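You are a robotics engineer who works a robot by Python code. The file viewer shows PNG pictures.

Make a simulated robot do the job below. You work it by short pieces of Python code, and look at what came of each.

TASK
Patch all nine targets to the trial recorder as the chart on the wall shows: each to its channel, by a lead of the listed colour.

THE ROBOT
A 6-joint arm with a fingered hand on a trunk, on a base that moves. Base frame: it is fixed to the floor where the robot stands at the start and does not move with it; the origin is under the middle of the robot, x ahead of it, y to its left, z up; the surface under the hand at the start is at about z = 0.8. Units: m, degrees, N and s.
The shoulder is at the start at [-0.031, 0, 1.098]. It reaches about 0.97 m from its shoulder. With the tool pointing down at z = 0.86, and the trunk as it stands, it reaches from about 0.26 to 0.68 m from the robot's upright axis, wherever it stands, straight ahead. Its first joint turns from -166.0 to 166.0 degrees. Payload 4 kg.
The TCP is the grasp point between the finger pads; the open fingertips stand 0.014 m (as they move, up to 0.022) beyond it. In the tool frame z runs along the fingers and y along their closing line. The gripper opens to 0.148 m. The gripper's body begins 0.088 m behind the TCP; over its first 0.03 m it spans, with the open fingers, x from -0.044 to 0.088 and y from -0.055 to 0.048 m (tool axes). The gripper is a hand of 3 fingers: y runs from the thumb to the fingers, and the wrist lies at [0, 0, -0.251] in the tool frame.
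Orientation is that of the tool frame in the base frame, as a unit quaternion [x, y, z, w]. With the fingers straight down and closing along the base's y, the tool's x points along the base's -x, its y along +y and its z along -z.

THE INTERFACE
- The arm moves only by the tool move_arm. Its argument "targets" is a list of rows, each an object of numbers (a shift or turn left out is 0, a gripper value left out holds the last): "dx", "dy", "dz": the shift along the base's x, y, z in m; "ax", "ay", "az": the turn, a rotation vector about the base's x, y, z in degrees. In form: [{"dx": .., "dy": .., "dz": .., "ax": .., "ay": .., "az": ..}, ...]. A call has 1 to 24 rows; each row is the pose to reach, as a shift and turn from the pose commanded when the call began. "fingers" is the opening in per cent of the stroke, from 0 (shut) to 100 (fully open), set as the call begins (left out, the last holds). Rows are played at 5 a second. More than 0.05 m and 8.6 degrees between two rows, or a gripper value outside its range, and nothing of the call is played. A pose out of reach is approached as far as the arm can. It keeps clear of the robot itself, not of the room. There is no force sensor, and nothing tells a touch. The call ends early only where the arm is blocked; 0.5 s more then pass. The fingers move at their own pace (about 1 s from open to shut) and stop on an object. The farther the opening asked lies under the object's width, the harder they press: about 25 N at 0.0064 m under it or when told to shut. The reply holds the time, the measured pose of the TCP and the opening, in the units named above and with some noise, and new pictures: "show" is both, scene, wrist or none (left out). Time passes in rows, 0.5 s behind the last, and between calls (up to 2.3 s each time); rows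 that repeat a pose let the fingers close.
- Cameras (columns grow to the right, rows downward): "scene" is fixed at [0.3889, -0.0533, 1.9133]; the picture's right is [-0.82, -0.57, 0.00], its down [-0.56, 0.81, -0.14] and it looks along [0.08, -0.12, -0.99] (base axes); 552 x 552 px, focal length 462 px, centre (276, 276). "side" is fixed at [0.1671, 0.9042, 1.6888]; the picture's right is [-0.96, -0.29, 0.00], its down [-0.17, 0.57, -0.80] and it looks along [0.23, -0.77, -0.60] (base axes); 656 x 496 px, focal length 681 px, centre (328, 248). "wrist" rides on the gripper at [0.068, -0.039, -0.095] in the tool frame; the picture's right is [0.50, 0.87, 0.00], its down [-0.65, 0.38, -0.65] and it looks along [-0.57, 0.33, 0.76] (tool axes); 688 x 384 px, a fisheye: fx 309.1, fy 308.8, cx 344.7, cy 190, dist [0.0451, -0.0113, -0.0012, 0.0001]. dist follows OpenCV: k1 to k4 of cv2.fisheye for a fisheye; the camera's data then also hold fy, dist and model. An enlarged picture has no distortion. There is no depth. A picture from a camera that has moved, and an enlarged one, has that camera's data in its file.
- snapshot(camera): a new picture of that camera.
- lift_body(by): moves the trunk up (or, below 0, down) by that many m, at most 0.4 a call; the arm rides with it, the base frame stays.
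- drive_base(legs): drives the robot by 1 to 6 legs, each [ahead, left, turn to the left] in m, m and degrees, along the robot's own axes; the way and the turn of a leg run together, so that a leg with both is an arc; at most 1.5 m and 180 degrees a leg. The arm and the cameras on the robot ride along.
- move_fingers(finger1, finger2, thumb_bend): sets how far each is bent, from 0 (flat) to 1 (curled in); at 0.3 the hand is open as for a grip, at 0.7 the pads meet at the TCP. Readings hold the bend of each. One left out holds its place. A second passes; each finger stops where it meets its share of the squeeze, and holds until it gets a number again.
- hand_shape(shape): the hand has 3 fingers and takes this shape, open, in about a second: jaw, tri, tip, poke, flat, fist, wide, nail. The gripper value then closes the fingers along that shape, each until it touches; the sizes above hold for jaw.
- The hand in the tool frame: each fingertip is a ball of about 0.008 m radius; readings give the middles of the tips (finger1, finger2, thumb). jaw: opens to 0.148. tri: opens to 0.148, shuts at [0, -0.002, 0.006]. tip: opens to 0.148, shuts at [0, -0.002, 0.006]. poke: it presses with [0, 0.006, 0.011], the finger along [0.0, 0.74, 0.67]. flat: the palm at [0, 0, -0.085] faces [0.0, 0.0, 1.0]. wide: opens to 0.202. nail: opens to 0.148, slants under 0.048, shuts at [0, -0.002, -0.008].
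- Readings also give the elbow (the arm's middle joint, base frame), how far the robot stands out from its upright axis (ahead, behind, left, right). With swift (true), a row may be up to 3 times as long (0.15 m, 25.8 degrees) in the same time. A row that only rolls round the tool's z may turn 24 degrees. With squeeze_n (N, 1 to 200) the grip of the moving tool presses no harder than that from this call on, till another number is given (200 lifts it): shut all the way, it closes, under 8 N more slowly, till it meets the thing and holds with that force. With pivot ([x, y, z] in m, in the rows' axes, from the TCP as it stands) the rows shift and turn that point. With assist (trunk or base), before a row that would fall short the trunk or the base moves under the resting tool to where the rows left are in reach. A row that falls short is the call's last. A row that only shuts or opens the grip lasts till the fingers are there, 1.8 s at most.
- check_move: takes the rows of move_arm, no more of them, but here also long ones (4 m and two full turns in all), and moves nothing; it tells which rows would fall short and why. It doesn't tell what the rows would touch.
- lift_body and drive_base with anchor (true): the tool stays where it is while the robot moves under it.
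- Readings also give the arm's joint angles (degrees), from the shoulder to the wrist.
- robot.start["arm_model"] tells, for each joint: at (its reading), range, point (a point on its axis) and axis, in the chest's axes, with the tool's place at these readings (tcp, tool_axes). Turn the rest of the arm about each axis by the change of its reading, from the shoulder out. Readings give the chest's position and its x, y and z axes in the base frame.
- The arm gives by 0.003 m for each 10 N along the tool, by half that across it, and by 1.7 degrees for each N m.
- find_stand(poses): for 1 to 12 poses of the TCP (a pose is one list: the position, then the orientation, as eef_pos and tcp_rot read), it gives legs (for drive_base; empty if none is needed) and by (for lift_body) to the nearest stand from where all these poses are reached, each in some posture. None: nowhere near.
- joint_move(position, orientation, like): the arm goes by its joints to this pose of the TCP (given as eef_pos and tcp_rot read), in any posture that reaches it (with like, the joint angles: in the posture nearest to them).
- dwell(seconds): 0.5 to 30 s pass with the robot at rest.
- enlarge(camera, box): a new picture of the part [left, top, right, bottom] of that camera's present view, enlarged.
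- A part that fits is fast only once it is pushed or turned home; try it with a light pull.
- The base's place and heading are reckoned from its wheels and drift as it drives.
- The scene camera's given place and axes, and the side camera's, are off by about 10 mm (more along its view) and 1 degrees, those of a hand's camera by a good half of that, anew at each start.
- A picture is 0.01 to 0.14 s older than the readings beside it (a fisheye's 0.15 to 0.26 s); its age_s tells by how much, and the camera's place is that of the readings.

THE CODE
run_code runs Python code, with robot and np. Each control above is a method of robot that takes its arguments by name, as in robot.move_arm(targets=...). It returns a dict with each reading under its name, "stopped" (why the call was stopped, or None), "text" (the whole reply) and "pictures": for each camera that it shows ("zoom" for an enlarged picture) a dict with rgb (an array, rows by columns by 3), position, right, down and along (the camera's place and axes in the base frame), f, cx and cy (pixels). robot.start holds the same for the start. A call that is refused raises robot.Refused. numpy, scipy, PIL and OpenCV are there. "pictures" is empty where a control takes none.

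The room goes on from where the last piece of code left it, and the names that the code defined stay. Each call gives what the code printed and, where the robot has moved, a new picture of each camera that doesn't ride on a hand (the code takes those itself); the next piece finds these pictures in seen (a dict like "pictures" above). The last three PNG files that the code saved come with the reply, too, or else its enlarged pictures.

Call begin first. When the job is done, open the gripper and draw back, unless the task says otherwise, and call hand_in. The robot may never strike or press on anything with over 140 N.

Request:
begin()

```text
The code runs in /workdir/runs/start0.
clock: 0.0
eef_pos: [0.1784, -0.3832, 1.12]
tcp_rot: [0.0, 1.0, 0.0, 0.0]
width: 0.1477
shape: jaw
bend: [0.3, 0.3, 0.3]
fingertips: [[0.0711, 0.0408, 0.006], [-0.0706, 0.0415, 0.0064], [0.0, -0.0815, 0.0064]]
joint angles: [66.6, 5.7, 0.0, 101.6, 8.7, 69.4, -159.5]
elbow: [0.0585, -0.0716, 1.4583]
trunk travel left (down, up): [-0.25, 0.067]
robot x, y, heading: [-0.0019, -0.0011, -0.1]
stands out: [0.262, 0.293, 0.352, 0.473]
chest position: [-0.059, 0.0002, 1.1019]
chest axes: [[0.988, 0.0, -0.1542], [0.0, 1.0, 0.0], [0.1542, 0.0, 0.988]]
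at 0 s; pictures: scene, side
```

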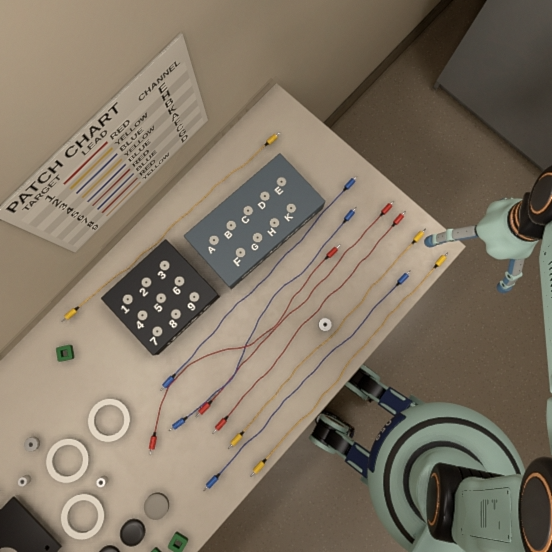

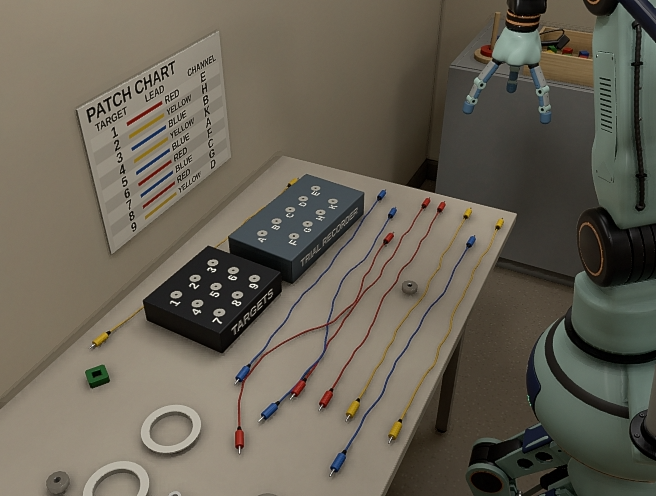

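```python
print(robot.start.keys())
print(robot.start["arm_model"])
for k,v in robot.start["pictures"].items():
    print(k,{a:b for a,b in v.items() if a!='rgb'})
r=robot.enlarge(camera="side",box=[60,20,260,260])
print(r.keys(), r['text'])
print({a:b for a,b in r['pictures']['zoom'].items() if a!='rgb'})
r=robot.enlarge(camera="scene",box=[90,140,340,370])
r=robot.enlarge(camera="side",box=[130,160,390,360])
```

```text
dict_keys(['stopped', 'text', 'clock', 'eef_pos', 'tcp_rot', 'width', 'shape', 'bend', 'fingertips', 'joint angles', 'elbow', 'trunk travel left (down, up)', 'robot x, y, heading', 'stands out', 'chest position', 'chest axes', 'pictures', 'arm_model'])
{'at': [66.65, 5.75, 0.0, 101.56, 8.73, 69.37, -159.5], 'range': [[-164.0, 164.0], [-84.0, 118.0], [0.0, 0.0], [2.0, 147.0], [-164.0, 164.0], [-115.0, 115.0], [-172.0, 172.0]], 'point': [[0.03, 0.0, -0.1675], [0.03, 0.0, 0.0], [0.0345, -0.0103, 0.1118], [0.0599, -0.0691, 0.3687], [0.1062, -0.1765, 0.3721], [0.1951, -0.3825, 0.3022], [0.2059, -0.3825, 0.2331]], 'axis': [[0.0, 0.0, -1.0], [0.9181, 0.3964, 0.0], [0.0, 0.0, 0.0], [0.9181, 0.3964, 0.0], [0.3784, -0.8765, -0.2974], [0.9253, 0.3504, 0.1448], [0.1546, 0.0, -0.988]], 'slides': [False, False, False, False, False, False, False], 'tcp': [0.2339, -0.3825, 0.0546], 'tool_axes': [[-0.988, -0.0001, -0.1546], [-0.0001, 1.0, 0.0], [0.1546, 0.0, -0.988]]}
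scene {'position': array([ 0.3889, -0.0533,  1.9133]), 'right': array([-0.8225, -0.5687,  0.    ]), 'down': array([-0.5628,  0.8139, -0.1442]), 'along': array([ 0.082 , -0.1186, -0.9895]), 'f': 461.7, 'cx': 276.0, 'cy': 276.0, 'age_s': 0.023}
wrist {'position': array([ 0.11  , -0.4225,  1.2136]), 'right': array([-5.009e-01,  8.655e-01,  1.000e-04]), 'down': array([0.6551, 0.379 , 0.6535]), 'along': array([ 0.5657,  0.3274, -0.7569]), 'f': 309.1, 'cx': 344.7, 'cy': 190.0, 'fy': 308.8, 'dist': array([ 0.0451, -0.0113, -0.0012,  0.0001]), 'model': 'fisheye', 'age_s': 0.17}
side {'position': array([0.1671, 0.9042, 1.6888]), 'right': array([-0.9571, -0.2898,  0.    ]), 'down': array([-0.174 ,  0.5747, -0.7997]), 'along': array([ 0.2317, -0.7654, -0.6005]), 'f': 681.4, 'cx': 328.0, 'cy': 248.0, 'age_s': 0.037}
dict_keys(['stopped', 'text', '2.07 times; it has an f, cx and cy of its own', 'pictures']) 2.07 times; it has an f, cx and cy of its own
{'position': array([0.1671, 0.9042, 1.6888]), 'right': array([-0.9571, -0.2898,  0.    ]), 'down': array([-0.174 ,  0.5747, -0.7997]), 'along': array([ 0.2317, -0.7654, -0.6005]), 'f': 1408.2, 'cx': 675.2, 'cy': 471.2, 'age_s': 0.037}
at 0 s; pictures: 002_zoom.png, 003_zoom.png, 004_zoom.png
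```

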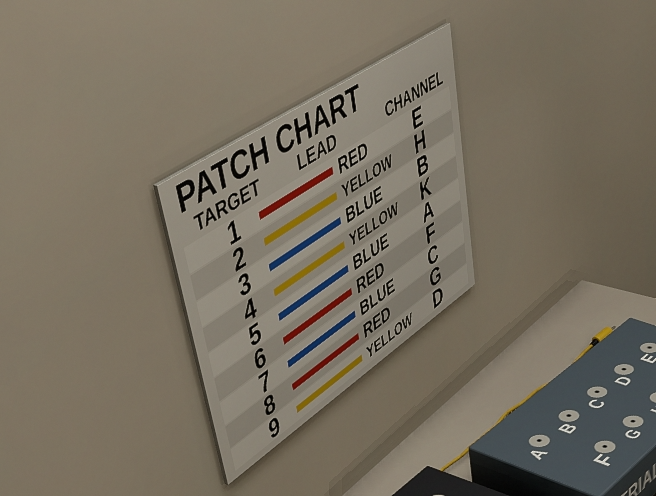

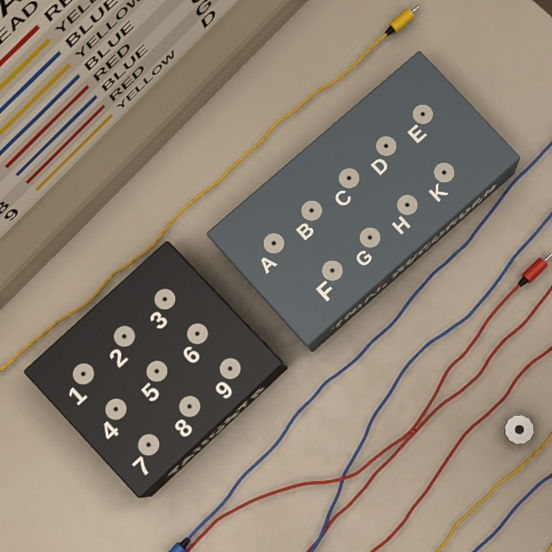

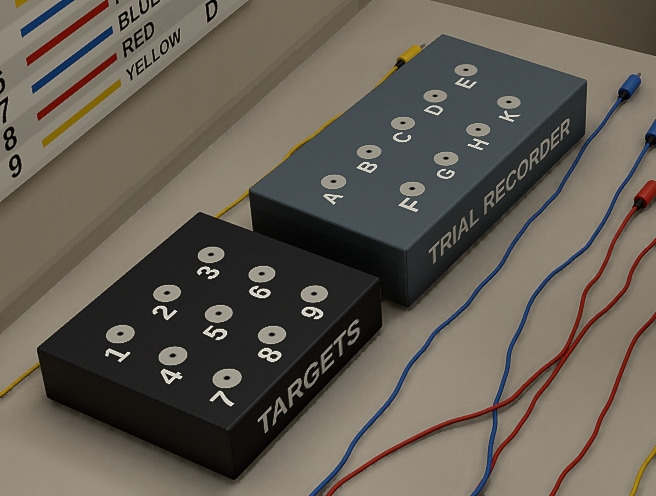

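```python
import cv2, numpy as np
from PIL import Image
from scipy.spatial.transform import Rotation as Rot
np.set_printoptions(precision=4, suppress=True, linewidth=150)
def proj(cam,P):
    P=np.atleast_2d(np.array(P,float))-cam['position']
    x=P@cam['right'];y=P@cam['down'];z=P@cam['along']
    if cam.get('model')=='fisheye':
        r=np.hypot(x,y);th=np.arctan2(r,z);k=cam['dist']
        td=th*(1+k[0]*th**2+k[1]*th**4+k[2]*th**6+k[3]*th**8)
        s=td/np.maximum(r,1e-12)
        return np.c_[cam['cx']+cam['f']*x*s,cam['cy']+cam['fy']*y*s]
    return np.c_[cam['cx']+cam['f']*x/z,cam['cy']+cam['f']*y/z]
def ray(cam,uv):
    u,v=uv
    if cam.get('model')=='fisheye':
        a=(u-cam['cx'])/cam['f'];b=(v-cam['cy'])/cam['fy'];td=np.hypot(a,b);th=td;k=cam['dist']
        for i in range(20): th=td/(1+k[0]*th**2+k[1]*th**4+k[2]*th**6+k[3]*th**8)
        d=np.array([a/max(td,1e-12)*np.sin(th),b/max(td,1e-12)*np.sin(th),np.cos(th)])
    else:
        d=np.array([(u-cam['cx'])/cam['f'],(v-cam['cy'])/cam['f'],1])
    d=d[0]*cam['right']+d[1]*cam['down']+d[2]*cam['along']
    return d/np.linalg.norm(d)
def atz(cam,uv,z):
    d=ray(cam,uv);return cam['position']+d*(z-cam['position'][2])/d[2]
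def tri(obs):
    A=np.zeros((3,3));b=np.zeros(3)
    for cam,uv in obs:
        d=ray(cam,uv);M=np.eye(3)-np.outer(d,d);A+=M;b+=M@cam['position']
    p=np.linalg.solve(A,b)
    return p,[float(np.linalg.norm(np.cross(p-c['position'],ray(c,uv)))) for c,uv in obs]
def ortho(cam,xr,yr,z,res=0.001,grid=0.05):
    # up = +x, left = +y
    xs=np.arange(xr[1],xr[0],-res);ys=np.arange(yr[1],yr[0],-res)
    X,Y=np.meshgrid(xs,ys,indexing='ij')
    uv=proj(cam,np.c_[X.ravel(),Y.ravel(),np.full(X.size,z)]).astype(np.float32)-0.5
    im=cv2.remap(np.ascontiguousarray(cam['rgb']),uv[:,0].reshape(X.shape),uv[:,1].reshape(X.shape),cv2.INTER_CUBIC)
    if grid:
        for x in np.arange(np.ceil(xr[0]/grid)*grid,xr[1],grid):
            r=int(round((xr[1]-x)/res));cv2.line(im,(0,r),(10,r),(0,255,0),1);cv2.putText(im,'%.2f'%x,(12,r+4),0,0.4,(0,255,0),1)
        for y in np.arange(np.ceil(yr[0]/grid)*grid,yr[1],grid):
            c=int(round((yr[1]-y)/res));cv2.line(im,(c,0),(c,10),(0,255,0),1);cv2.putText(im,'%.2f'%y,(c-16,22),0,0.4,(0,255,0),1)
    return im
def save(im,n): Image.fromarray(im).save(n)
S0=robot.start['pictures']
save(ortho(S0['scene'],(0.1,1.0),(-0.7,0.6),0.8,0.001,0.1),'top.png')
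save(S0['wrist']['rgb'],'w.png')
z=robot.enlarge(camera="side",box=[215,350,355,460])['pictures']['zoom'];save(z['rgb'],'z.png')
for a,b in [((127,299),(175,295)),((194,297),(254,279)),((158,331),(219,313)),((214,240),(262,232)),((281,182),(315,188)),((291,208),(333,202)),((241,252),(294,235)),((325,324),(409,286)),((465,243),(517,213)),((276,82),(285,156))]:
    print(tri([(S0['scene'],a),(S0['side'],b)]))
```

```text
(array([0.7268, 0.0583, 0.8495]), [0.003003030773638549, 0.003003030773638381])
(array([ 0.6036, -0.0331,  0.8453]), [0.002391384406269017, 0.0023913844062689264])
(array([0.6265, 0.0775, 0.8464]), [0.001042656630768715, 0.0010426566307685655])
(array([ 0.6402, -0.1682,  0.8579]), [0.003696099902077194, 0.003696099902077249])
(array([ 0.5913, -0.3755,  0.8516]), [0.005150226123987446, 0.005150226123987348])
(array([ 0.5362, -0.3373,  0.8469]), [0.004924477066880524, 0.004924477066880306])
(array([ 0.573 , -0.1809,  0.8551]), [0.0030150961183589634, 0.00301509611835885])
(array([ 0.3174, -0.1584,  0.7959]), [0.0005327812549478186, 0.0005327812549476502])
(array([ 0.1319, -0.5341,  0.7674]), [0.005931462359770773, 0.005931462359770725])
(array([ 0.7631, -0.6163,  0.7816]), [0.013573126212936602, 0.013573126212936671])
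at 0 s; pictures: top.png, w.png, z.png
```

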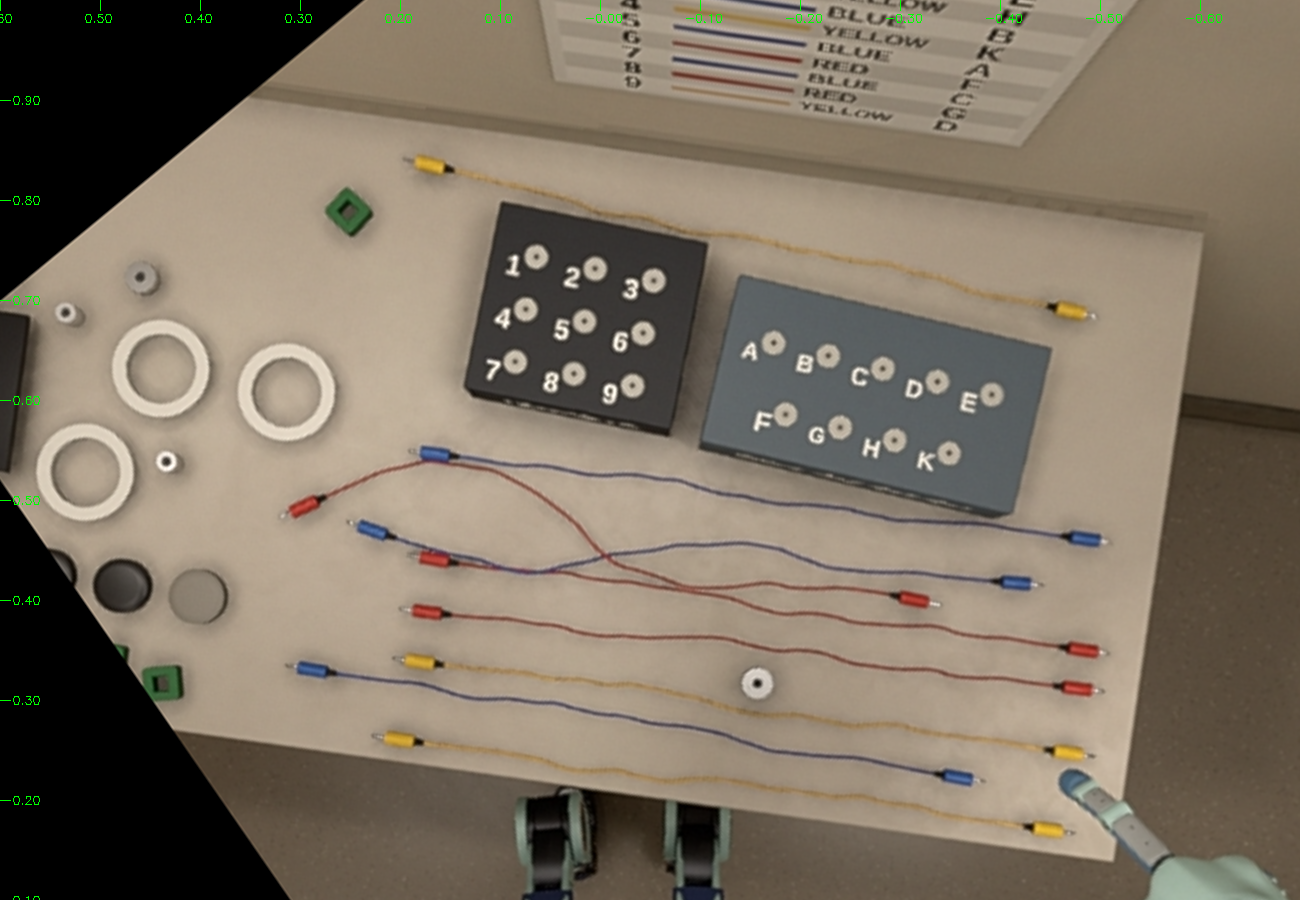

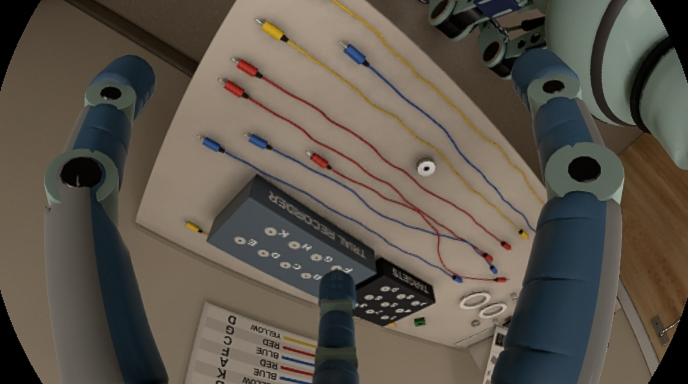

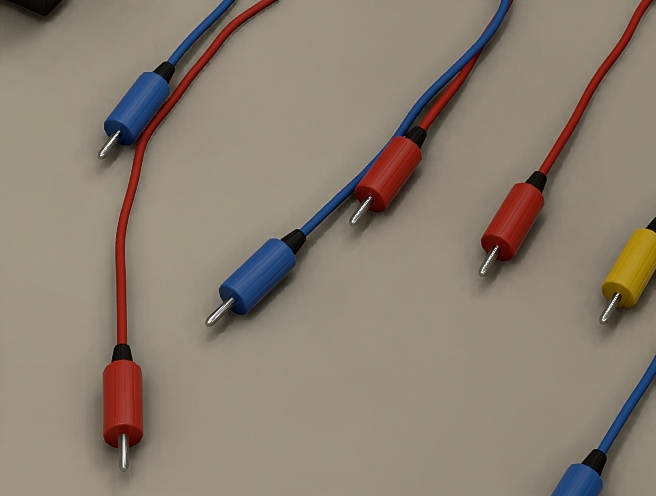

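```python
import time
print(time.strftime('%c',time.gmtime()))
for sh in ['jaw','tip','nail']:
    r=robot.hand_shape(shape=sh)
    print(sh,r['width'],r['bend'],r['fingertips'])
    for f in [40,30,20,10,0]:
        r=robot.move_arm(targets=[{}],fingers=f,show='wrist')
        print('  ',f,r['width'],r['bend'],r['fingertips'],r['clock'])
        if f==20:
            z=robot.enlarge(camera='side',box=[440,0,580,140])['pictures']['zoom']
            save(np.vstack([cv2.resize(z['rgb'],(688,520)),r['pictures']['wrist']['rgb']]),sh+'.png')
print(r['text'])
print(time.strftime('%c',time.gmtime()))
```

```text
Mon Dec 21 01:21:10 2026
jaw 0.1477 [0.3, 0.3, 0.3] [[0.0711, 0.0408, 0.006], [-0.0706, 0.0415, 0.0064], [0.0, -0.0815, 0.0064]]
   40 0.0591 [0.55, 0.55, 0.54] [[0.032, 0.0194, 0.0059], [-0.0318, 0.0191, 0.0062], [-0.0007, -0.0381, 0.0054]] 3.3
   30 0.0421 [0.59, 0.59, 0.58] [[0.0252, 0.0145, 0.0052], [-0.0252, 0.0143, 0.0058], [-0.0002, -0.0296, 0.0066]] 4.6
   20 0.0278 [0.65, 0.65, 0.62] [[0.0166, 0.0091, 0.0036], [-0.0155, 0.0088, 0.0039], [-0.0005, -0.0205, 0.0051]] 5.5
   10 0.0145 [0.71, 0.71, 0.67] [[0.0073, 0.004, 0.0025], [-0.0067, 0.0038, 0.0017], [-0.0005, -0.0101, 0.0033]] 6.7
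   0 0.0001 [0.71, 0.71, 0.7] [[0.0059, 0.002, 0.0057], [-0.0059, 0.0028, 0.0057], [-0.0002, -0.0074, 0.0048]] 7.8
tip 0.1373 [0.33, 0.33, 0.33] [[0.0657, 0.0374, 0.0084], [-0.0657, 0.0388, 0.0079], [0.0007, -0.0787, 0.0068]]
   40 0.0551 [0.57, 0.57, 0.54] [[0.0284, 0.0156, 0.0049], [-0.0276, 0.0167, 0.005], [-0.0004, -0.0373, 0.0055]] 10.8
   30 0.0432 [0.59, 0.59, 0.58] [[0.0249, 0.0141, 0.0052], [-0.0248, 0.0139, 0.0065], [-0.0001, -0.0301, 0.0064]] 11.9
   20 0.0279 [0.64, 0.64, 0.62] [[0.0167, 0.0094, 0.0053], [-0.0169, 0.0096, 0.0051], [-0.0002, -0.0218, 0.0058]] 13.0
   10 0.0148 [0.7, 0.7, 0.67] [[0.0088, 0.0057, 0.0033], [-0.0079, 0.0052, 0.0028], [-0.0001, -0.0114, 0.0032]] 14.0
   0 0.0001 [0.7, 0.7, 0.7] [[0.0064, 0.0045, 0.0059], [-0.0062, 0.0034, 0.0066], [0.0006, -0.0058, 0.0056]] 15.1
nail 0.1385 [0.33, 0.33, 0.33] [[0.0658, 0.0374, 0.0082], [-0.0662, 0.0378, 0.0085], [0.0006, -0.0754, 0.0096]]
   40 0.0574 [0.58, 0.58, 0.47] [[0.0293, 0.017, -0.002], [-0.0278, 0.0167, -0.0022], [-0.0008, -0.0361, -0.0021]] 18.6
   30 0.0417 [0.64, 0.64, 0.51] [[0.0233, 0.0143, -0.0085], [-0.023, 0.0144, -0.0091], [0.0003, -0.03, -0.0088]] 19.9
   20 0.0282 [0.68, 0.68, 0.55] [[0.0189, 0.0111, -0.0087], [-0.0196, 0.0105, -0.0101], [-0.0004, -0.0218, -0.0088]] 21.2
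   10 0.0144 [0.72, 0.72, 0.6] [[0.012, 0.007, -0.0096], [-0.0115, 0.0068, -0.0091], [-0.0001, -0.0142, -0.0092]] 22.5
   0 0.0 [0.74, 0.74, 0.64] [[0.007, 0.0045, -0.0064], [-0.0071, 0.0038, -0.0071], [0.0004, -0.0071, -0.0066]] 23.6
clock: 23.6
eef_pos: [0.1784, -0.3832, 1.12]
tcp_rot: [0.0, 1.0, 0.0, 0.0]
width: 0.0
shape: nail
bend: [0.74, 0.74, 0.64]
fingertips: [[0.007, 0.0045, -0.0064], [-0.0071, 0.0038, -0.0071], [0.0004, -0.0071, -0.0066]]
joint angles: [66.6, 5.7, 0.0, 101.6, 8.7, 69.4, -159.5]
elbow: [0.0585, -0.0716, 1.4583]
joints allow a turn about the tool's z of: [330.0, -10.0]
trunk travel left (down, up): [-0.25, 0.067]
robot x, y, heading: [-0.0019, -0.0011, -0.1]
stands out: [0.26, 0.293, 0.352, 0.445]
chest position: [-0.059, 0.0002, 1.1019]
chest axes: [[0.988, 0.0, -0.1542], [0.0, 1.0, 0.0], [0.1542, 0.0, 0.988]]
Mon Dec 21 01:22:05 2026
at 24 s; pictures: scene, side, jaw.png, tip.png, nail.png
```

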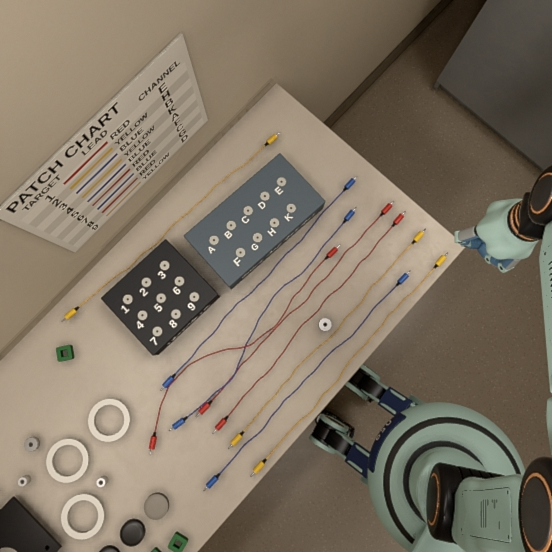

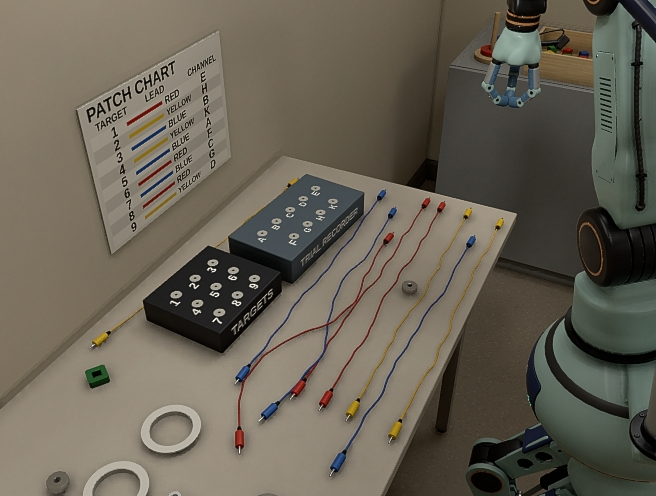

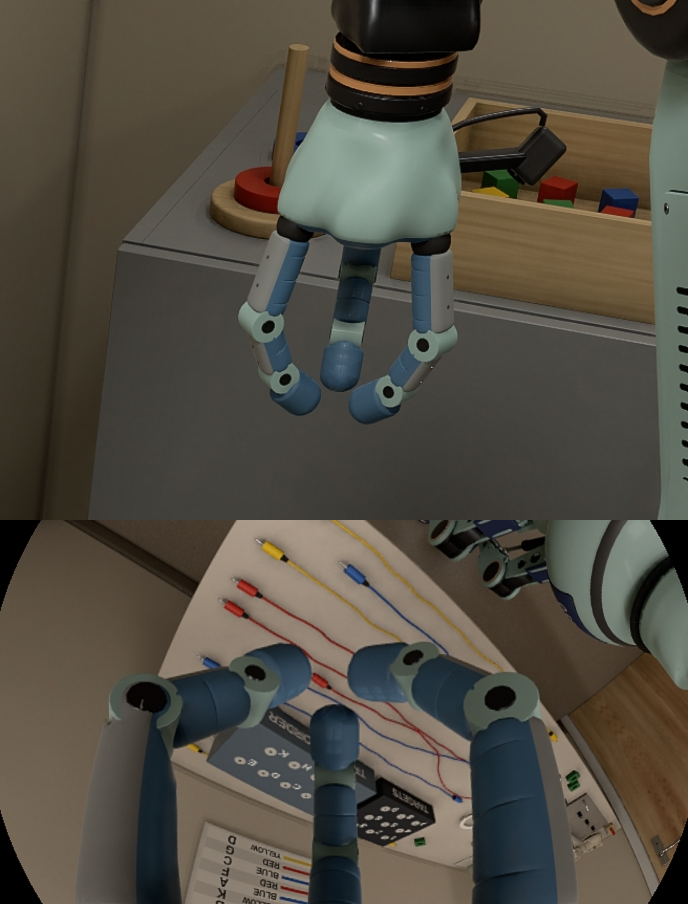

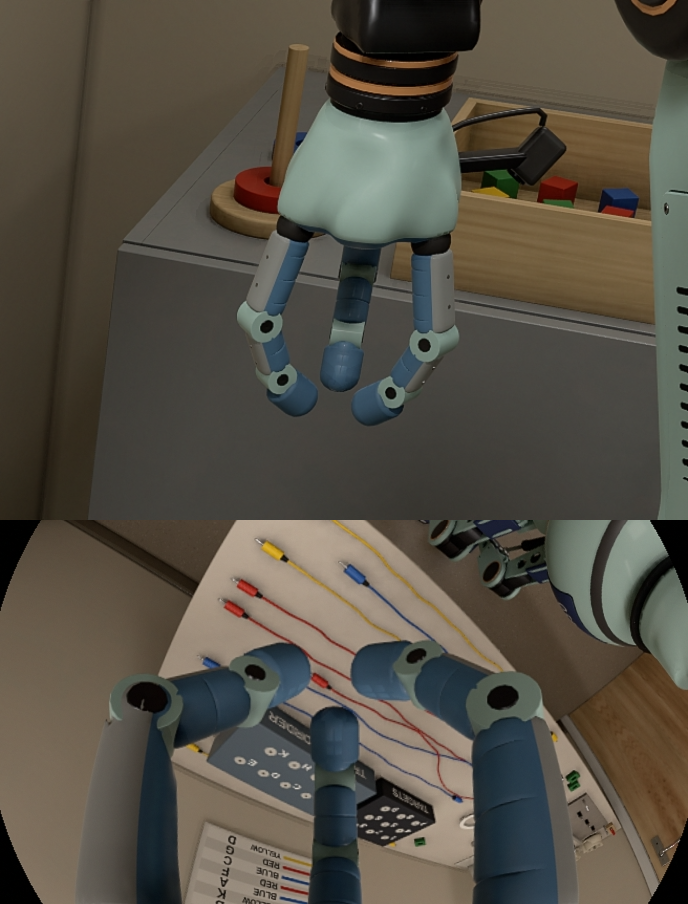

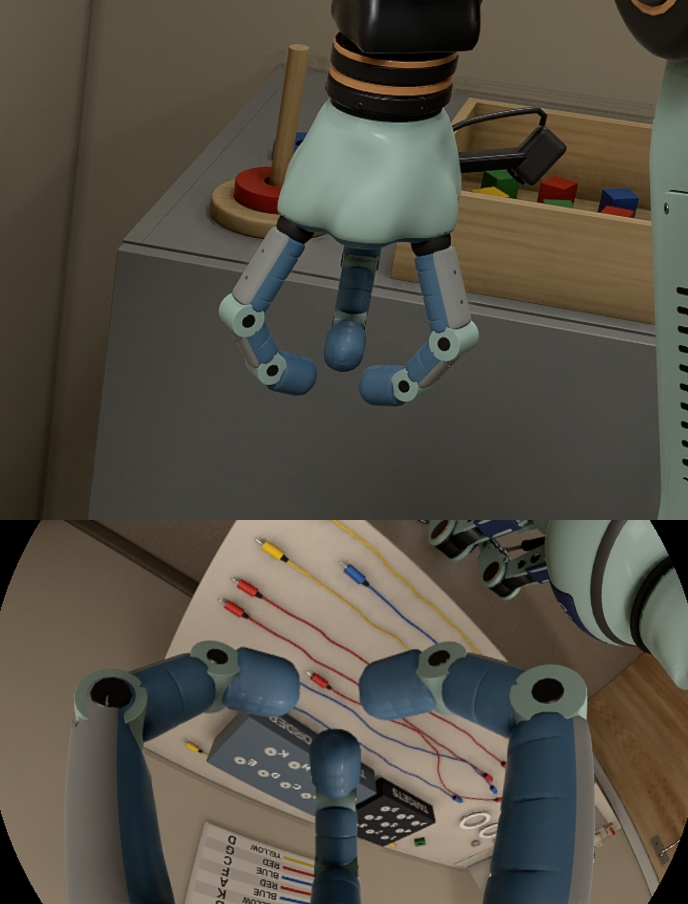

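```python
from scipy.optimize import least_squares
AM=robot.start['arm_model']
IDX=[0,1,3,4,5,6]
ST={'r':r}
def fk_chest(q):
    R=np.eye(3);t=np.zeros(3);pts=[]
    for k,i in enumerate(IDX):
        ax=np.array(AM['axis'][i]);ax=ax/np.linalg.norm(ax);p=np.array(AM['point'][i])
        pts.append(R@p+t)
        Ri=Rot.from_rotvec(ax*np.radians(q[k]-AM['at'][i])).as_matrix()
        t=R@(p-Ri@p)+t;R=R@Ri
    return R@np.array(AM['tcp'])+t,R@np.array(AM['tool_axes']).T,np.array(pts)
def chest(rr=None):
    rr=rr or ST['r'];return np.array(rr['chest position']),np.array(rr['chest axes']).T
def fk(q,ch=None):
    c,C=ch or chest();p,R,pts=fk_chest(q);return c+C@p,C@R,c+pts@C.T
def qnow(): return np.array(ST['r']['joint angles'])[IDX]
QLO=np.array([AM['range'][i][0] for i in IDX]);QHI=np.array([AM['range'][i][1] for i in IDX])
def ik(p,R,q0=None,ch=None,lim=True):
    q0=qnow() if q0 is None else np.array(q0,float)
    def f(q):
        pp,RR,_=fk(q,ch);return np.r_[(pp-p)*1000,Rot.from_matrix(RR@R.T).as_rotvec()*250]
    s=least_squares(f,np.clip(q0,QLO+.01,QHI-.01) if lim else q0,bounds=(QLO,QHI) if lim else (-np.inf,np.inf),max_nfev=60)
    return s.x,np.linalg.norm(s.fun)
def pose(rr=None):
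    rr=rr or ST['r'];return np.array(rr['eef_pos']),Rot.from_quat(rr['tcp_rot']).as_matrix()
def Rz(d): return Rot.from_euler('z',d,degrees=True).as_matrix()
def Rx(d): return Rot.from_euler('x',d,degrees=True).as_matrix()
def Ry(d): return Rot.from_euler('y',d,degrees=True).as_matrix()
R0=np.diag([-1.,1,-1])
def Rdown(yaw,tilt=0): return Rz(yaw)@R0@Rx(-tilt)   # tilt>0: tool z swings toward tool +y ; 
print(fk(qnow())[0],pose()[0]); print(fk(qnow())[2])
for P in [(0.73,0.06,0.88),(0.6,-0.03,0.88),(0.59,-0.38,0.88),(0.83,0.17,0.81)]:
    print(P,ik(np.array(P),Rdown(90),[0,30,60,0,90,0]))
    print(robot.find_stand(poses=[list(P)+list(Rot.from_matrix(Rdown(90)).as_quat())])['text'])
print(robot.find_stand(poses=[list(P)+list(Rot.from_matrix(Rdown(90)).as_quat()) for P in [(0.73,0.06,0.88),(0.6,-0.03,0.88),(0.59,-0.38,0.88)]])['text'])
z=robot.enlarge(camera="side",box=[165,255,275,338])['pictures']['zoom'];save(z['rgb'],'z.png')
z=robot.enlarge(camera="side",box=[400,250,656,496])['pictures']['zoom'];save(z['rgb'],'z2.png')
```

```text
[ 0.1806 -0.3818  1.1199] [ 0.1784 -0.3832  1.12  ]
[[-0.0552  0.0002  0.9318]
 [-0.0294  0.0002  1.0973]
 [ 0.057  -0.0686  1.457 ]
 [ 0.1033 -0.1759  1.4532]
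 [ 0.1806 -0.3819  1.3705]
 [ 0.1806 -0.3819  1.3005]]
(0.73, 0.06, 0.88) (array([ -1.8693,  69.4849,  19.3813,   4.6977,  77.6201, 172.    ]), np.float64(54.415799021160524))
legs: [[0.15, 0.225, 0.0]]
by: 0.0
(0.6, -0.03, 0.88) (array([  4.0805,  44.0188,  71.3381,   3.4973,  55.6598, 172.    ]), np.float64(13.739631117649044))
legs: [[0.075, 0.075, 0.0]]
by: 0.0
(0.59, -0.38, 0.88) (array([ 32.0718,  74.0336,  12.0768,   4.7169,  85.9721, 147.9363]), np.float64(2.488859825986089))
legs: [[0.075, -0.15, 0.0]]
by: 0.0
(0.83, 0.17, 0.81) (array([ -7.3446,  76.97  ,  17.0941,   9.1025,  59.5575, 172.    ]), np.float64(127.87136501367578))
legs: None
by: None
legs: None
by: None
at 24 s; pictures: scene, side, z.png, z2.png
```

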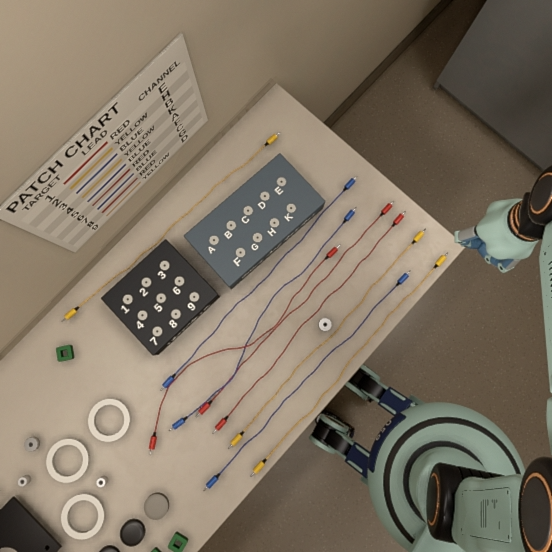

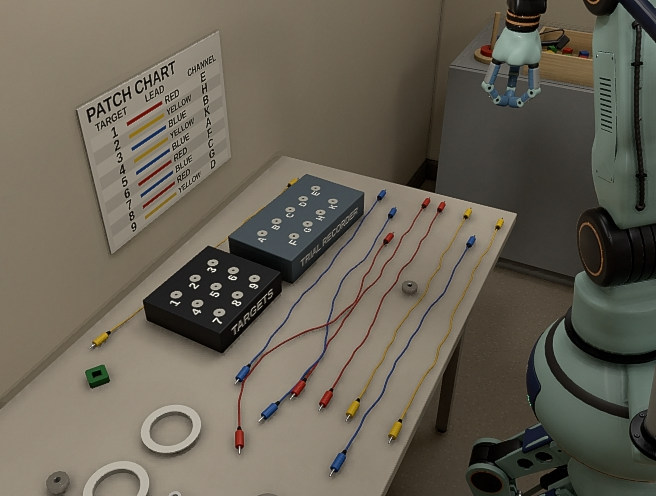

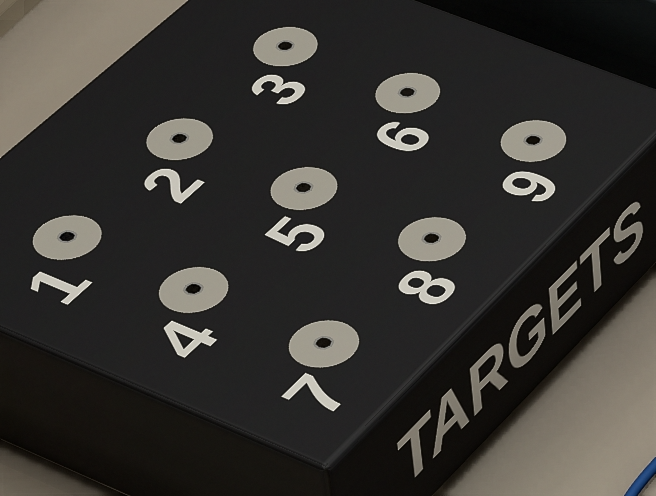

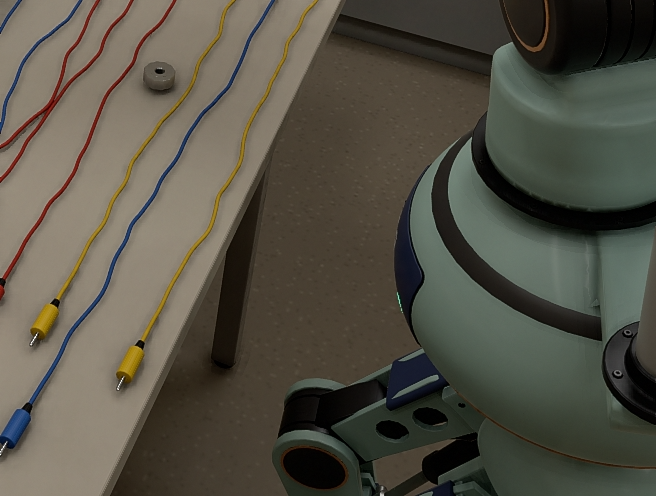

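```python
def upd(r):
    ST['r']=r
    if r.get('stopped'): print('STOPPED:',r['stopped'])
    return r
def info(r=None):
    r=r or ST['r'];print({k:r.get(k) for k in ['clock','eef_pos','tcp_rot','joint angles','chest position','robot x, y, heading','stands out','trunk travel left (down, up)']})
r=upd(robot.hand_shape(shape='jaw'))
for by in [0.06,-0.06,-0.06]:
    r=upd(robot.lift_body(by=by));info();print(r['chest axes'])
    a=robot.snapshot(camera='scene')['pictures']['scene'];b=robot.snapshot(camera='side')['pictures']['side']
    save(np.hstack([a['rgb'][-496:],b['rgb']]),'l%d.png'%int(r['clock']))
```

```text
{'clock': 25.9, 'eef_pos': [0.1756, -0.3815, 1.1806], 'tcp_rot': [-0.001, 1.0, 0.0, 0.002], 'joint angles': [66.5, 6.3, 0.0, 103.7, 4.9, 68.1, -158.3], 'chest position': [-0.0443, 0.0009, 1.1636], 'robot x, y, heading': [-0.002, -0.0011, -0.1], 'stands out': [0.26, 0.26, 0.352, 0.473], 'trunk travel left (down, up)': [-0.31, 0.007]}
[[0.9965, 0.0, -0.0837], [0.0, 1.0, 0.0001], [0.0837, -0.0001, 0.9965]]
{'clock': 27.2, 'eef_pos': [0.181, -0.3822, 1.1203], 'tcp_rot': [0.0, 1.0, 0.0, -0.002], 'joint angles': [66.4, 6.0, 0.0, 101.8, 8.3, 69.1, -159.2], 'chest position': [-0.0584, -0.0002, 1.1067], 'robot x, y, heading': [-0.0018, -0.0011, -0.1], 'stands out': [0.263, 0.291, 0.352, 0.474], 'trunk travel left (down, up)': [-0.25, 0.067]}
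[[0.9882, 0.0, -0.1531], [0.0, 1.0, 0.0001], [0.1531, -0.0001, 0.9882]]
{'clock': 28.5, 'eef_pos': [0.1795, -0.3827, 1.0613], 'tcp_rot': [0.0, 1.0, -0.001, -0.001], 'joint angles': [66.8, 5.5, 0.0, 100.8, 10.1, 69.8, -160.0], 'chest position': [-0.0669, 0.0008, 1.0445], 'robot x, y, heading': [-0.0019, -0.0011, -0.1], 'stands out': [0.262, 0.31, 0.352, 0.474], 'trunk travel left (down, up)': [-0.19, 0.127]}
[[0.9832, 0.0, -0.1826], [0.0, 1.0, 0.0], [0.1826, 0.0, 0.9832]]
at 28 s; pictures: scene, side, l25.png, l27.png, l28.png
```

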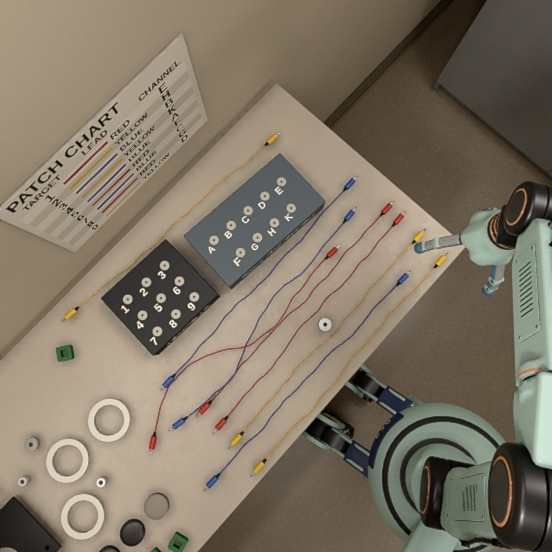

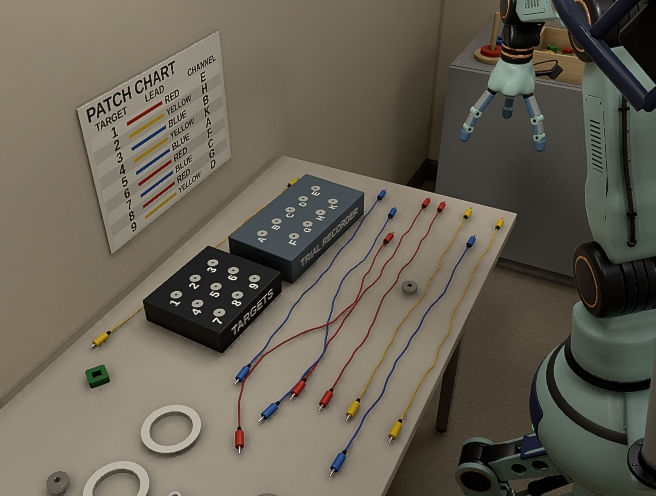

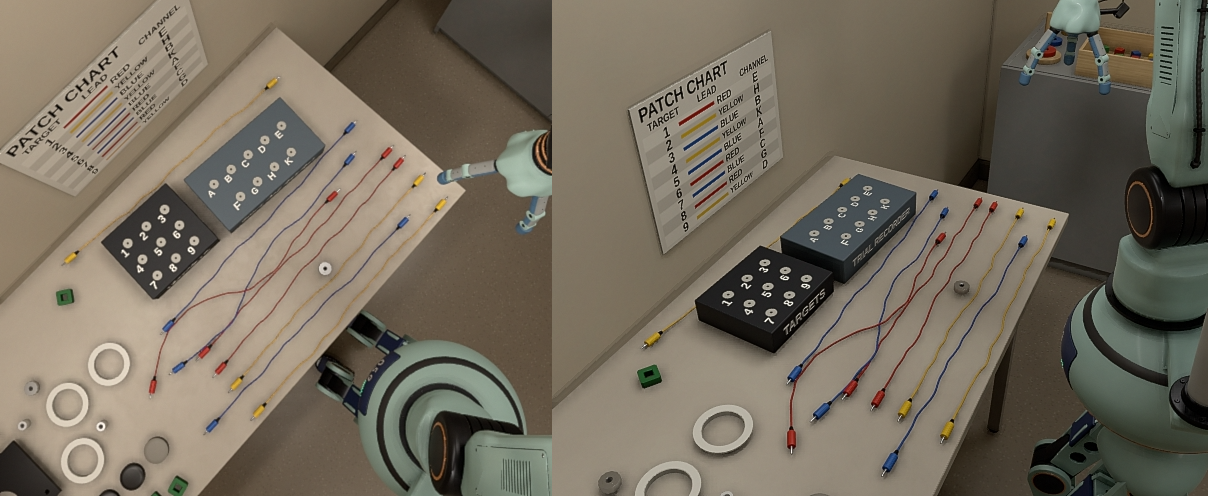

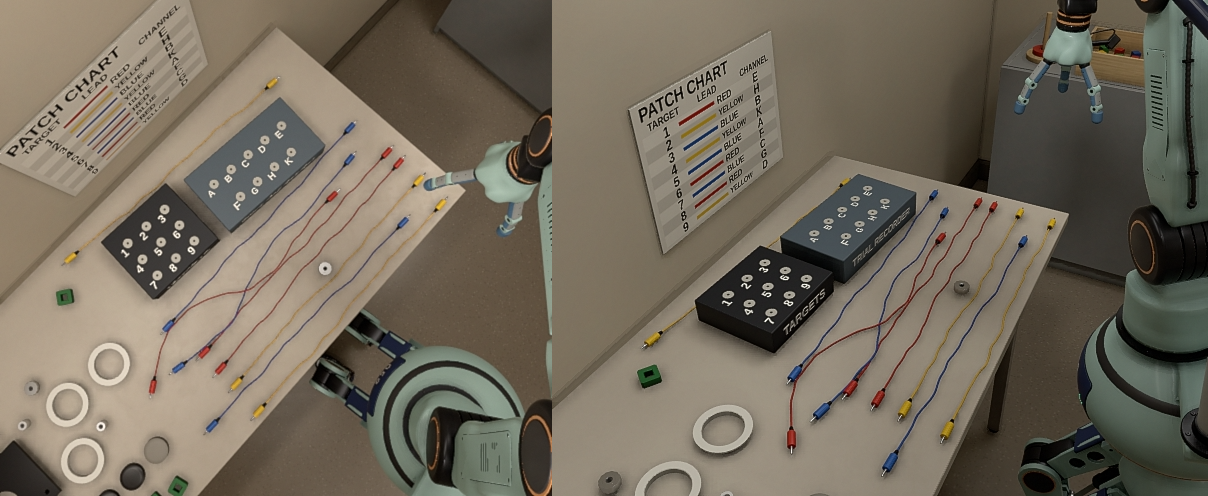

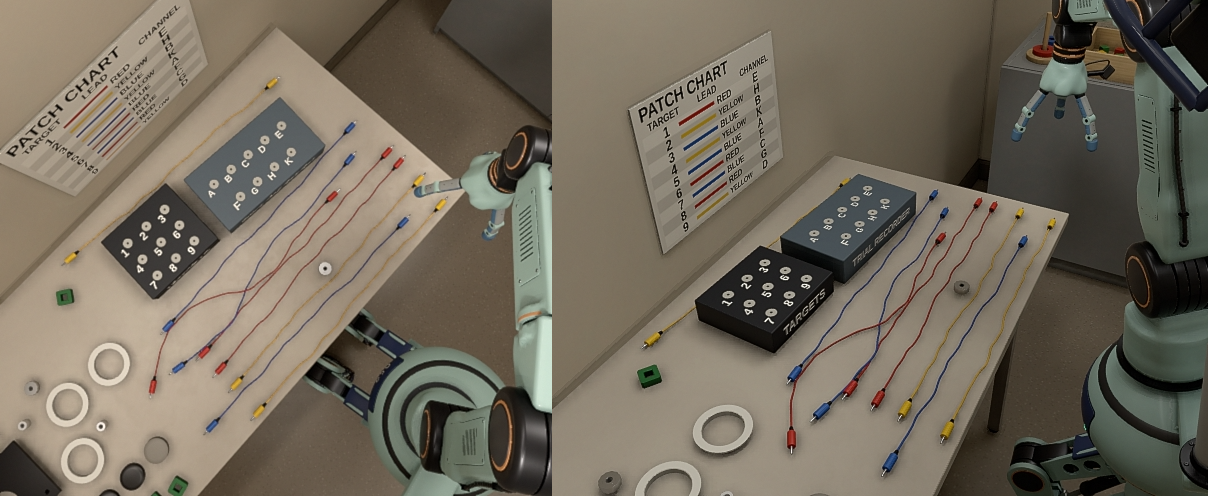

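```python
r=upd(robot.lift_body(by=0.11));info()
CMD={}
def sync():
    CMD['p'],CMD['R']=pose()
def rows_to(way,step=0.03,astep=7.0):
    # way: list of (p,R); returns list of absolute poses
    p0,Rr=CMD['p'],CMD['R'];out=[]
    for p,R in way:
        p=np.array(p,float);rv=Rot.from_matrix(R@Rr.T).as_rotvec()
        n=max(1,int(np.ceil(max(np.linalg.norm(p-p0)/step,np.degrees(np.linalg.norm(rv))/astep)-1e-9)))
        for i in range(1,n+1):
            out.append((p0+(p-p0)*i/n,Rot.from_rotvec(rv*i/n).as_matrix()@Rr))
        p0,Rr=p,R
    return out
def mkrows(ch):
    rows=[]
    for p,R in ch:
        d=p-CMD['p'];a=np.degrees(Rot.from_matrix(R@CMD['R'].T).as_rotvec())
        rows.append(dict(dx=float(d[0]),dy=float(d[1]),dz=float(d[2]),ax=float(a[0]),ay=float(a[1]),az=float(a[2])))
    return rows
def play(ab,**kw):
    for i in range(0,len(ab),20):
        ch=ab[i:i+20]
        r=upd(robot.move_arm(targets=mkrows(ch),**kw))
        kw.pop('fingers',None)
        CMD['p'],CMD['R']=ch[-1]
        p,R=pose();e=np.linalg.norm(p-CMD['p']);ea=np.degrees(Rot.from_matrix(R@CMD['R'].T).magnitude())
        if r.get('stopped') or e>0.012 or ea>4:
            print('!! off by',e,ea,r['text']);sync();raise RuntimeError('move fell short')
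    return r
def go(p=None,R=None,step=0.03,astep=7.0,hold=0,**kw):
    p=CMD['p'] if p is None else np.array(p,float);R=CMD['R'] if R is None else R
    ab=rows_to([(p,R)],step,astep);ab+=[ab[-1]]*hold
    return play(ab,**kw)
def gow(way,step=0.03,astep=7.0,hold=0,**kw):
    ab=rows_to(way,step,astep);ab+=[ab[-1]]*hold
    return play(ab,**kw)
def rel(d,**kw): return go(CMD['p']+np.array(d,float),**kw)
def simq(way,q=None,verbose=True):
    q=qnow() if q is None else q;worst=0;qs=[]
    for p,R in rows_to(way,0.04,10):
        q,e=ik(p,R,q);worst=max(worst,e);qs.append(q)
    qs=np.array(qs)
    if verbose: print('simq worst %.1f'%worst,'end',qs[-1].round(),'min',qs.min(0).round(),'max',qs.max(0).round())
    return worst,qs
def snap(c='wrist'): return robot.snapshot(camera=c)['pictures'][c]
def zoom(c,box): return robot.enlarge(camera=c,box=[int(round(b)) for b in box])['pictures']['zoom']
sync()
way=[((0.4,-0.25,1.1),Rdown(-45)),((0.5,-0.1,1.05),Rdown(-60))]
simq(way)
gow(way,fingers=100,hold=2);info();print(CMD)
w=snap();save(w['rgb'],'w.png')
z=zoom('wrist',[230,100,460,280]);print({a:b for a,b in z.items() if a!='rgb'},z['rgb'].shape);print({a:b for a,b in w.items() if a!='rgb'});save(z['rgb'],'z.png')
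```

```text
{'clock': 30.4, 'eef_pos': [0.1771, -0.3821, 1.1704], 'tcp_rot': [0.0, 1.0, -0.001, 0.001], 'joint angles': [66.5, 6.1, 0.0, 103.4, 5.7, 68.1, -158.5], 'chest position': [-0.0486, 0.0009, 1.1533], 'robot x, y, heading': [-0.002, -0.0011, -0.1], 'stands out': [0.26, 0.26, 0.352, 0.473], 'trunk travel left (down, up)': [-0.3, 0.017]}
simq worst 0.0 end [ 11.  24.  93.   1.  57. -42.] min [  11.    6.   93.    1.   57. -147.] max [ 61.  24. 105.   6.  67. -42.]
{'clock': 34.4, 'eef_pos': [0.5022, -0.1015, 1.0493], 'tcp_rot': [0.502, 0.865, 0.001, 0.001], 'joint angles': [11.5, 23.7, 0.0, 93.8, 1.5, 56.6, -42.0], 'chest position': [-0.0455, 0.0008, 1.1545], 'robot x, y, heading': [-0.0019, -0.0011, -0.1], 'stands out': [0.585, 0.26, 0.352, 0.26], 'trunk travel left (down, up)': [-0.3, 0.017]}
{'p': array([ 0.5 , -0.1 ,  1.05]), 'R': array([[-0.5  ,  0.866,  0.   ],
       [ 0.866,  0.5  ,  0.   ],
       [ 0.   ,  0.   , -1.   ]])}
{'position': array([ 0.4339, -0.0613,  1.1421]), 'right': array([0.5048, 0.8633, 0.0015]), 'down': array([ 0.6519, -0.3823,  0.6549]), 'along': array([ 0.5659, -0.3296, -0.7557]), 'f': 863.7, 'cx': 342.9, 'cy': 343.9, 'age_s': 0.168} (688, 688, 3)
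{'position': array([ 0.4339, -0.0613,  1.1421]), 'right': array([0.5048, 0.8633, 0.0015]), 'down': array([ 0.6519, -0.3823,  0.6549]), 'along': array([ 0.5659, -0.3296, -0.7557]), 'f': 309.1, 'cx': 344.7, 'cy': 190.0, 'fy': 308.8, 'dist': array([ 0.0451, -0.0113, -0.0012,  0.0001]), 'model': 'fisheye', 'age_s': 0.168}
at 34 s; pictures: scene, side, w.png, z.png
```

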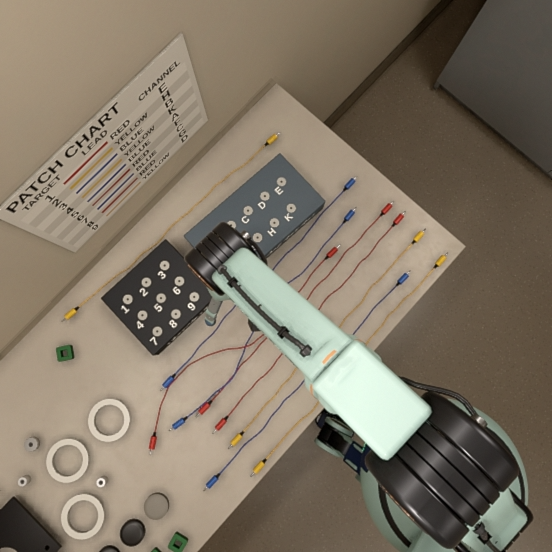

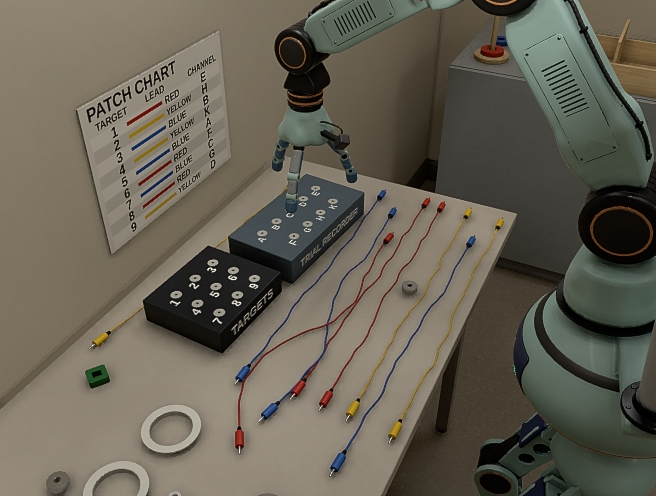

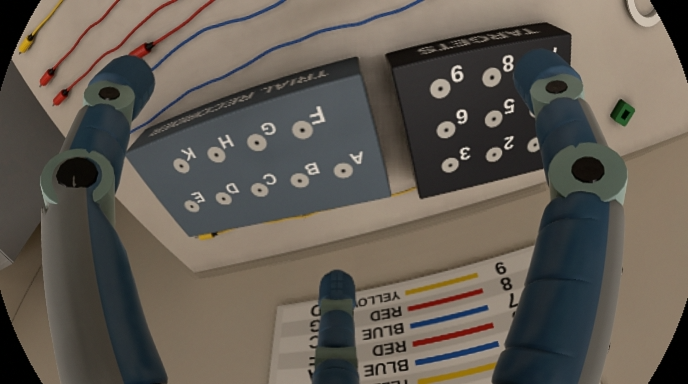

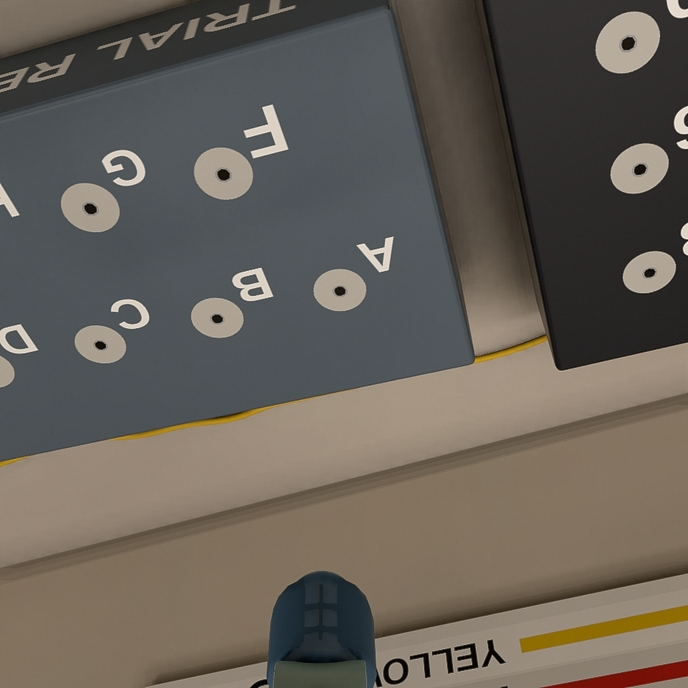

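```python
def tilt(R,ax,deg): return Rot.from_rotvec(np.radians(deg)*np.array(ax,float)/np.linalg.norm(ax)).as_matrix()@R
VIEWS=[]
def grab():
    r=upd(robot.move_arm(targets=[{}],show='wrist'))
    w=dict(r['pictures']['wrist']);w['p'],w['R']=pose(r);w['tips']=np.array(r['fingertips']);return w
poses=[((0.5,-0.1,1.05),Rdown(-60)),((0.55,-0.1,0.97),Rdown(-20)),((0.6,-0.03,0.94),Rdown(20)),((0.62,0.02,0.93),Rdown(-40)),((0.62,0.02,0.97),Rdown(-110)),
((0.64,0.0,0.95),Rdown(-170)),((0.64,-0.1,0.98),Rdown(-230)),((0.6,-0.22,0.95),Rdown(-190)),((0.57,-0.26,0.93),Rdown(-120)),((0.55,-0.28,0.95),Rdown(-50)),((0.55,-0.25,0.97),Rdown(10)),
((0.55,-0.15,1.0),tilt(Rdown(-30),(0,1,0),25)),((0.6,-0.1,1.0),tilt(Rdown(-60),(0,1,0),-20)),((0.55,-0.1,1.0),tilt(Rdown(-90),(1,0,0),25)),((0.55,-0.1,1.0),tilt(Rdown(-90),(1,0,0),-25))]
wv,qs=simq(poses)
if wv<1:
  for p,R in poses:
    go(p,R,hold=2);w=grab();VIEWS.append(w)
    print((w['p']-p)*1000,np.degrees(Rot.from_matrix(w['R']@R.T).as_rotvec()),ST['r']['chest position'])
  save(np.vstack([np.hstack([v['rgb'] for v in VIEWS[i:i+2]]) for i in (2,6,10)]),'w.png')
```

```text
simq worst 0.0 end [ -1.  34.  88. -31.  56.  19.] min [  -2.   24.   46.  -31.   30. -126.] max [ 27.  56.  94.  27.  97. 131.]
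[ 2.1 -1.4 -0.8] [ 0.1412 -0.2138 -0.2572] [-0.0456, 0.0008, 1.1545]
[ 2.  -0.5  0.6] [0.1527 0.2058 0.1898] [-0.0455, 0.0008, 1.1545]
[ 3.6  0.  -0.3] [0.0332 0.4711 0.1487] [-0.0456, 0.0008, 1.1545]
[ 3.  -1.2 -0.1] [0.1468 0.0685 0.0142] [-0.0456, 0.0008, 1.1545]
[ 1.7 -0.4 -0.1] [-0.0281 -0.1596  0.0497] [-0.0456, 0.0008, 1.1545]
[ 2.  -1.8  1.5] [-0.1042 -0.1242  0.0983] [-0.0455, 0.0008, 1.1545]
[2.5 0.3 0.4] [-0.1039  0.0484 -0.0546] [-0.0456, 0.0007, 1.1545]
[ 1.4 -1.  -0.8] [ 0.1042 -0.1242  0.0158] [-0.0456, 0.0007, 1.1545]
[ 2.9 -0.6  1.2] [ 0.271  -0.2403 -0.155 ] [-0.0456, 0.0008, 1.1545]
[ 1.6 -0.3  0.5] [ 0.2078 -0.0969  0.0493] [-0.0456, 0.0008, 1.1545]
[ 2.2  0.3 -0.9] [ 0.01   -0.1142 -0.2442] [-0.0456, 0.0008, 1.1545]
[ 1.4 -0.8 -0.4] [-0.0388  0.141   0.1987] [-0.0455, 0.0008, 1.1545]
[ 1.6  1.  -0.4] [ 0.1163 -0.1256 -0.1908] [-0.0457, 0.0008, 1.1545]
[2.1 1.2 0.5] [ 0.3212 -0.2283  0.2813] [-0.0455, 0.0007, 1.1545]
[ 1.7 -0.3  1. ] [ 0.0127 -0.1757 -0.044 ] [-0.0456, 0.0008, 1.1545]
at 70 s; pictures: scene, side, w.png
```

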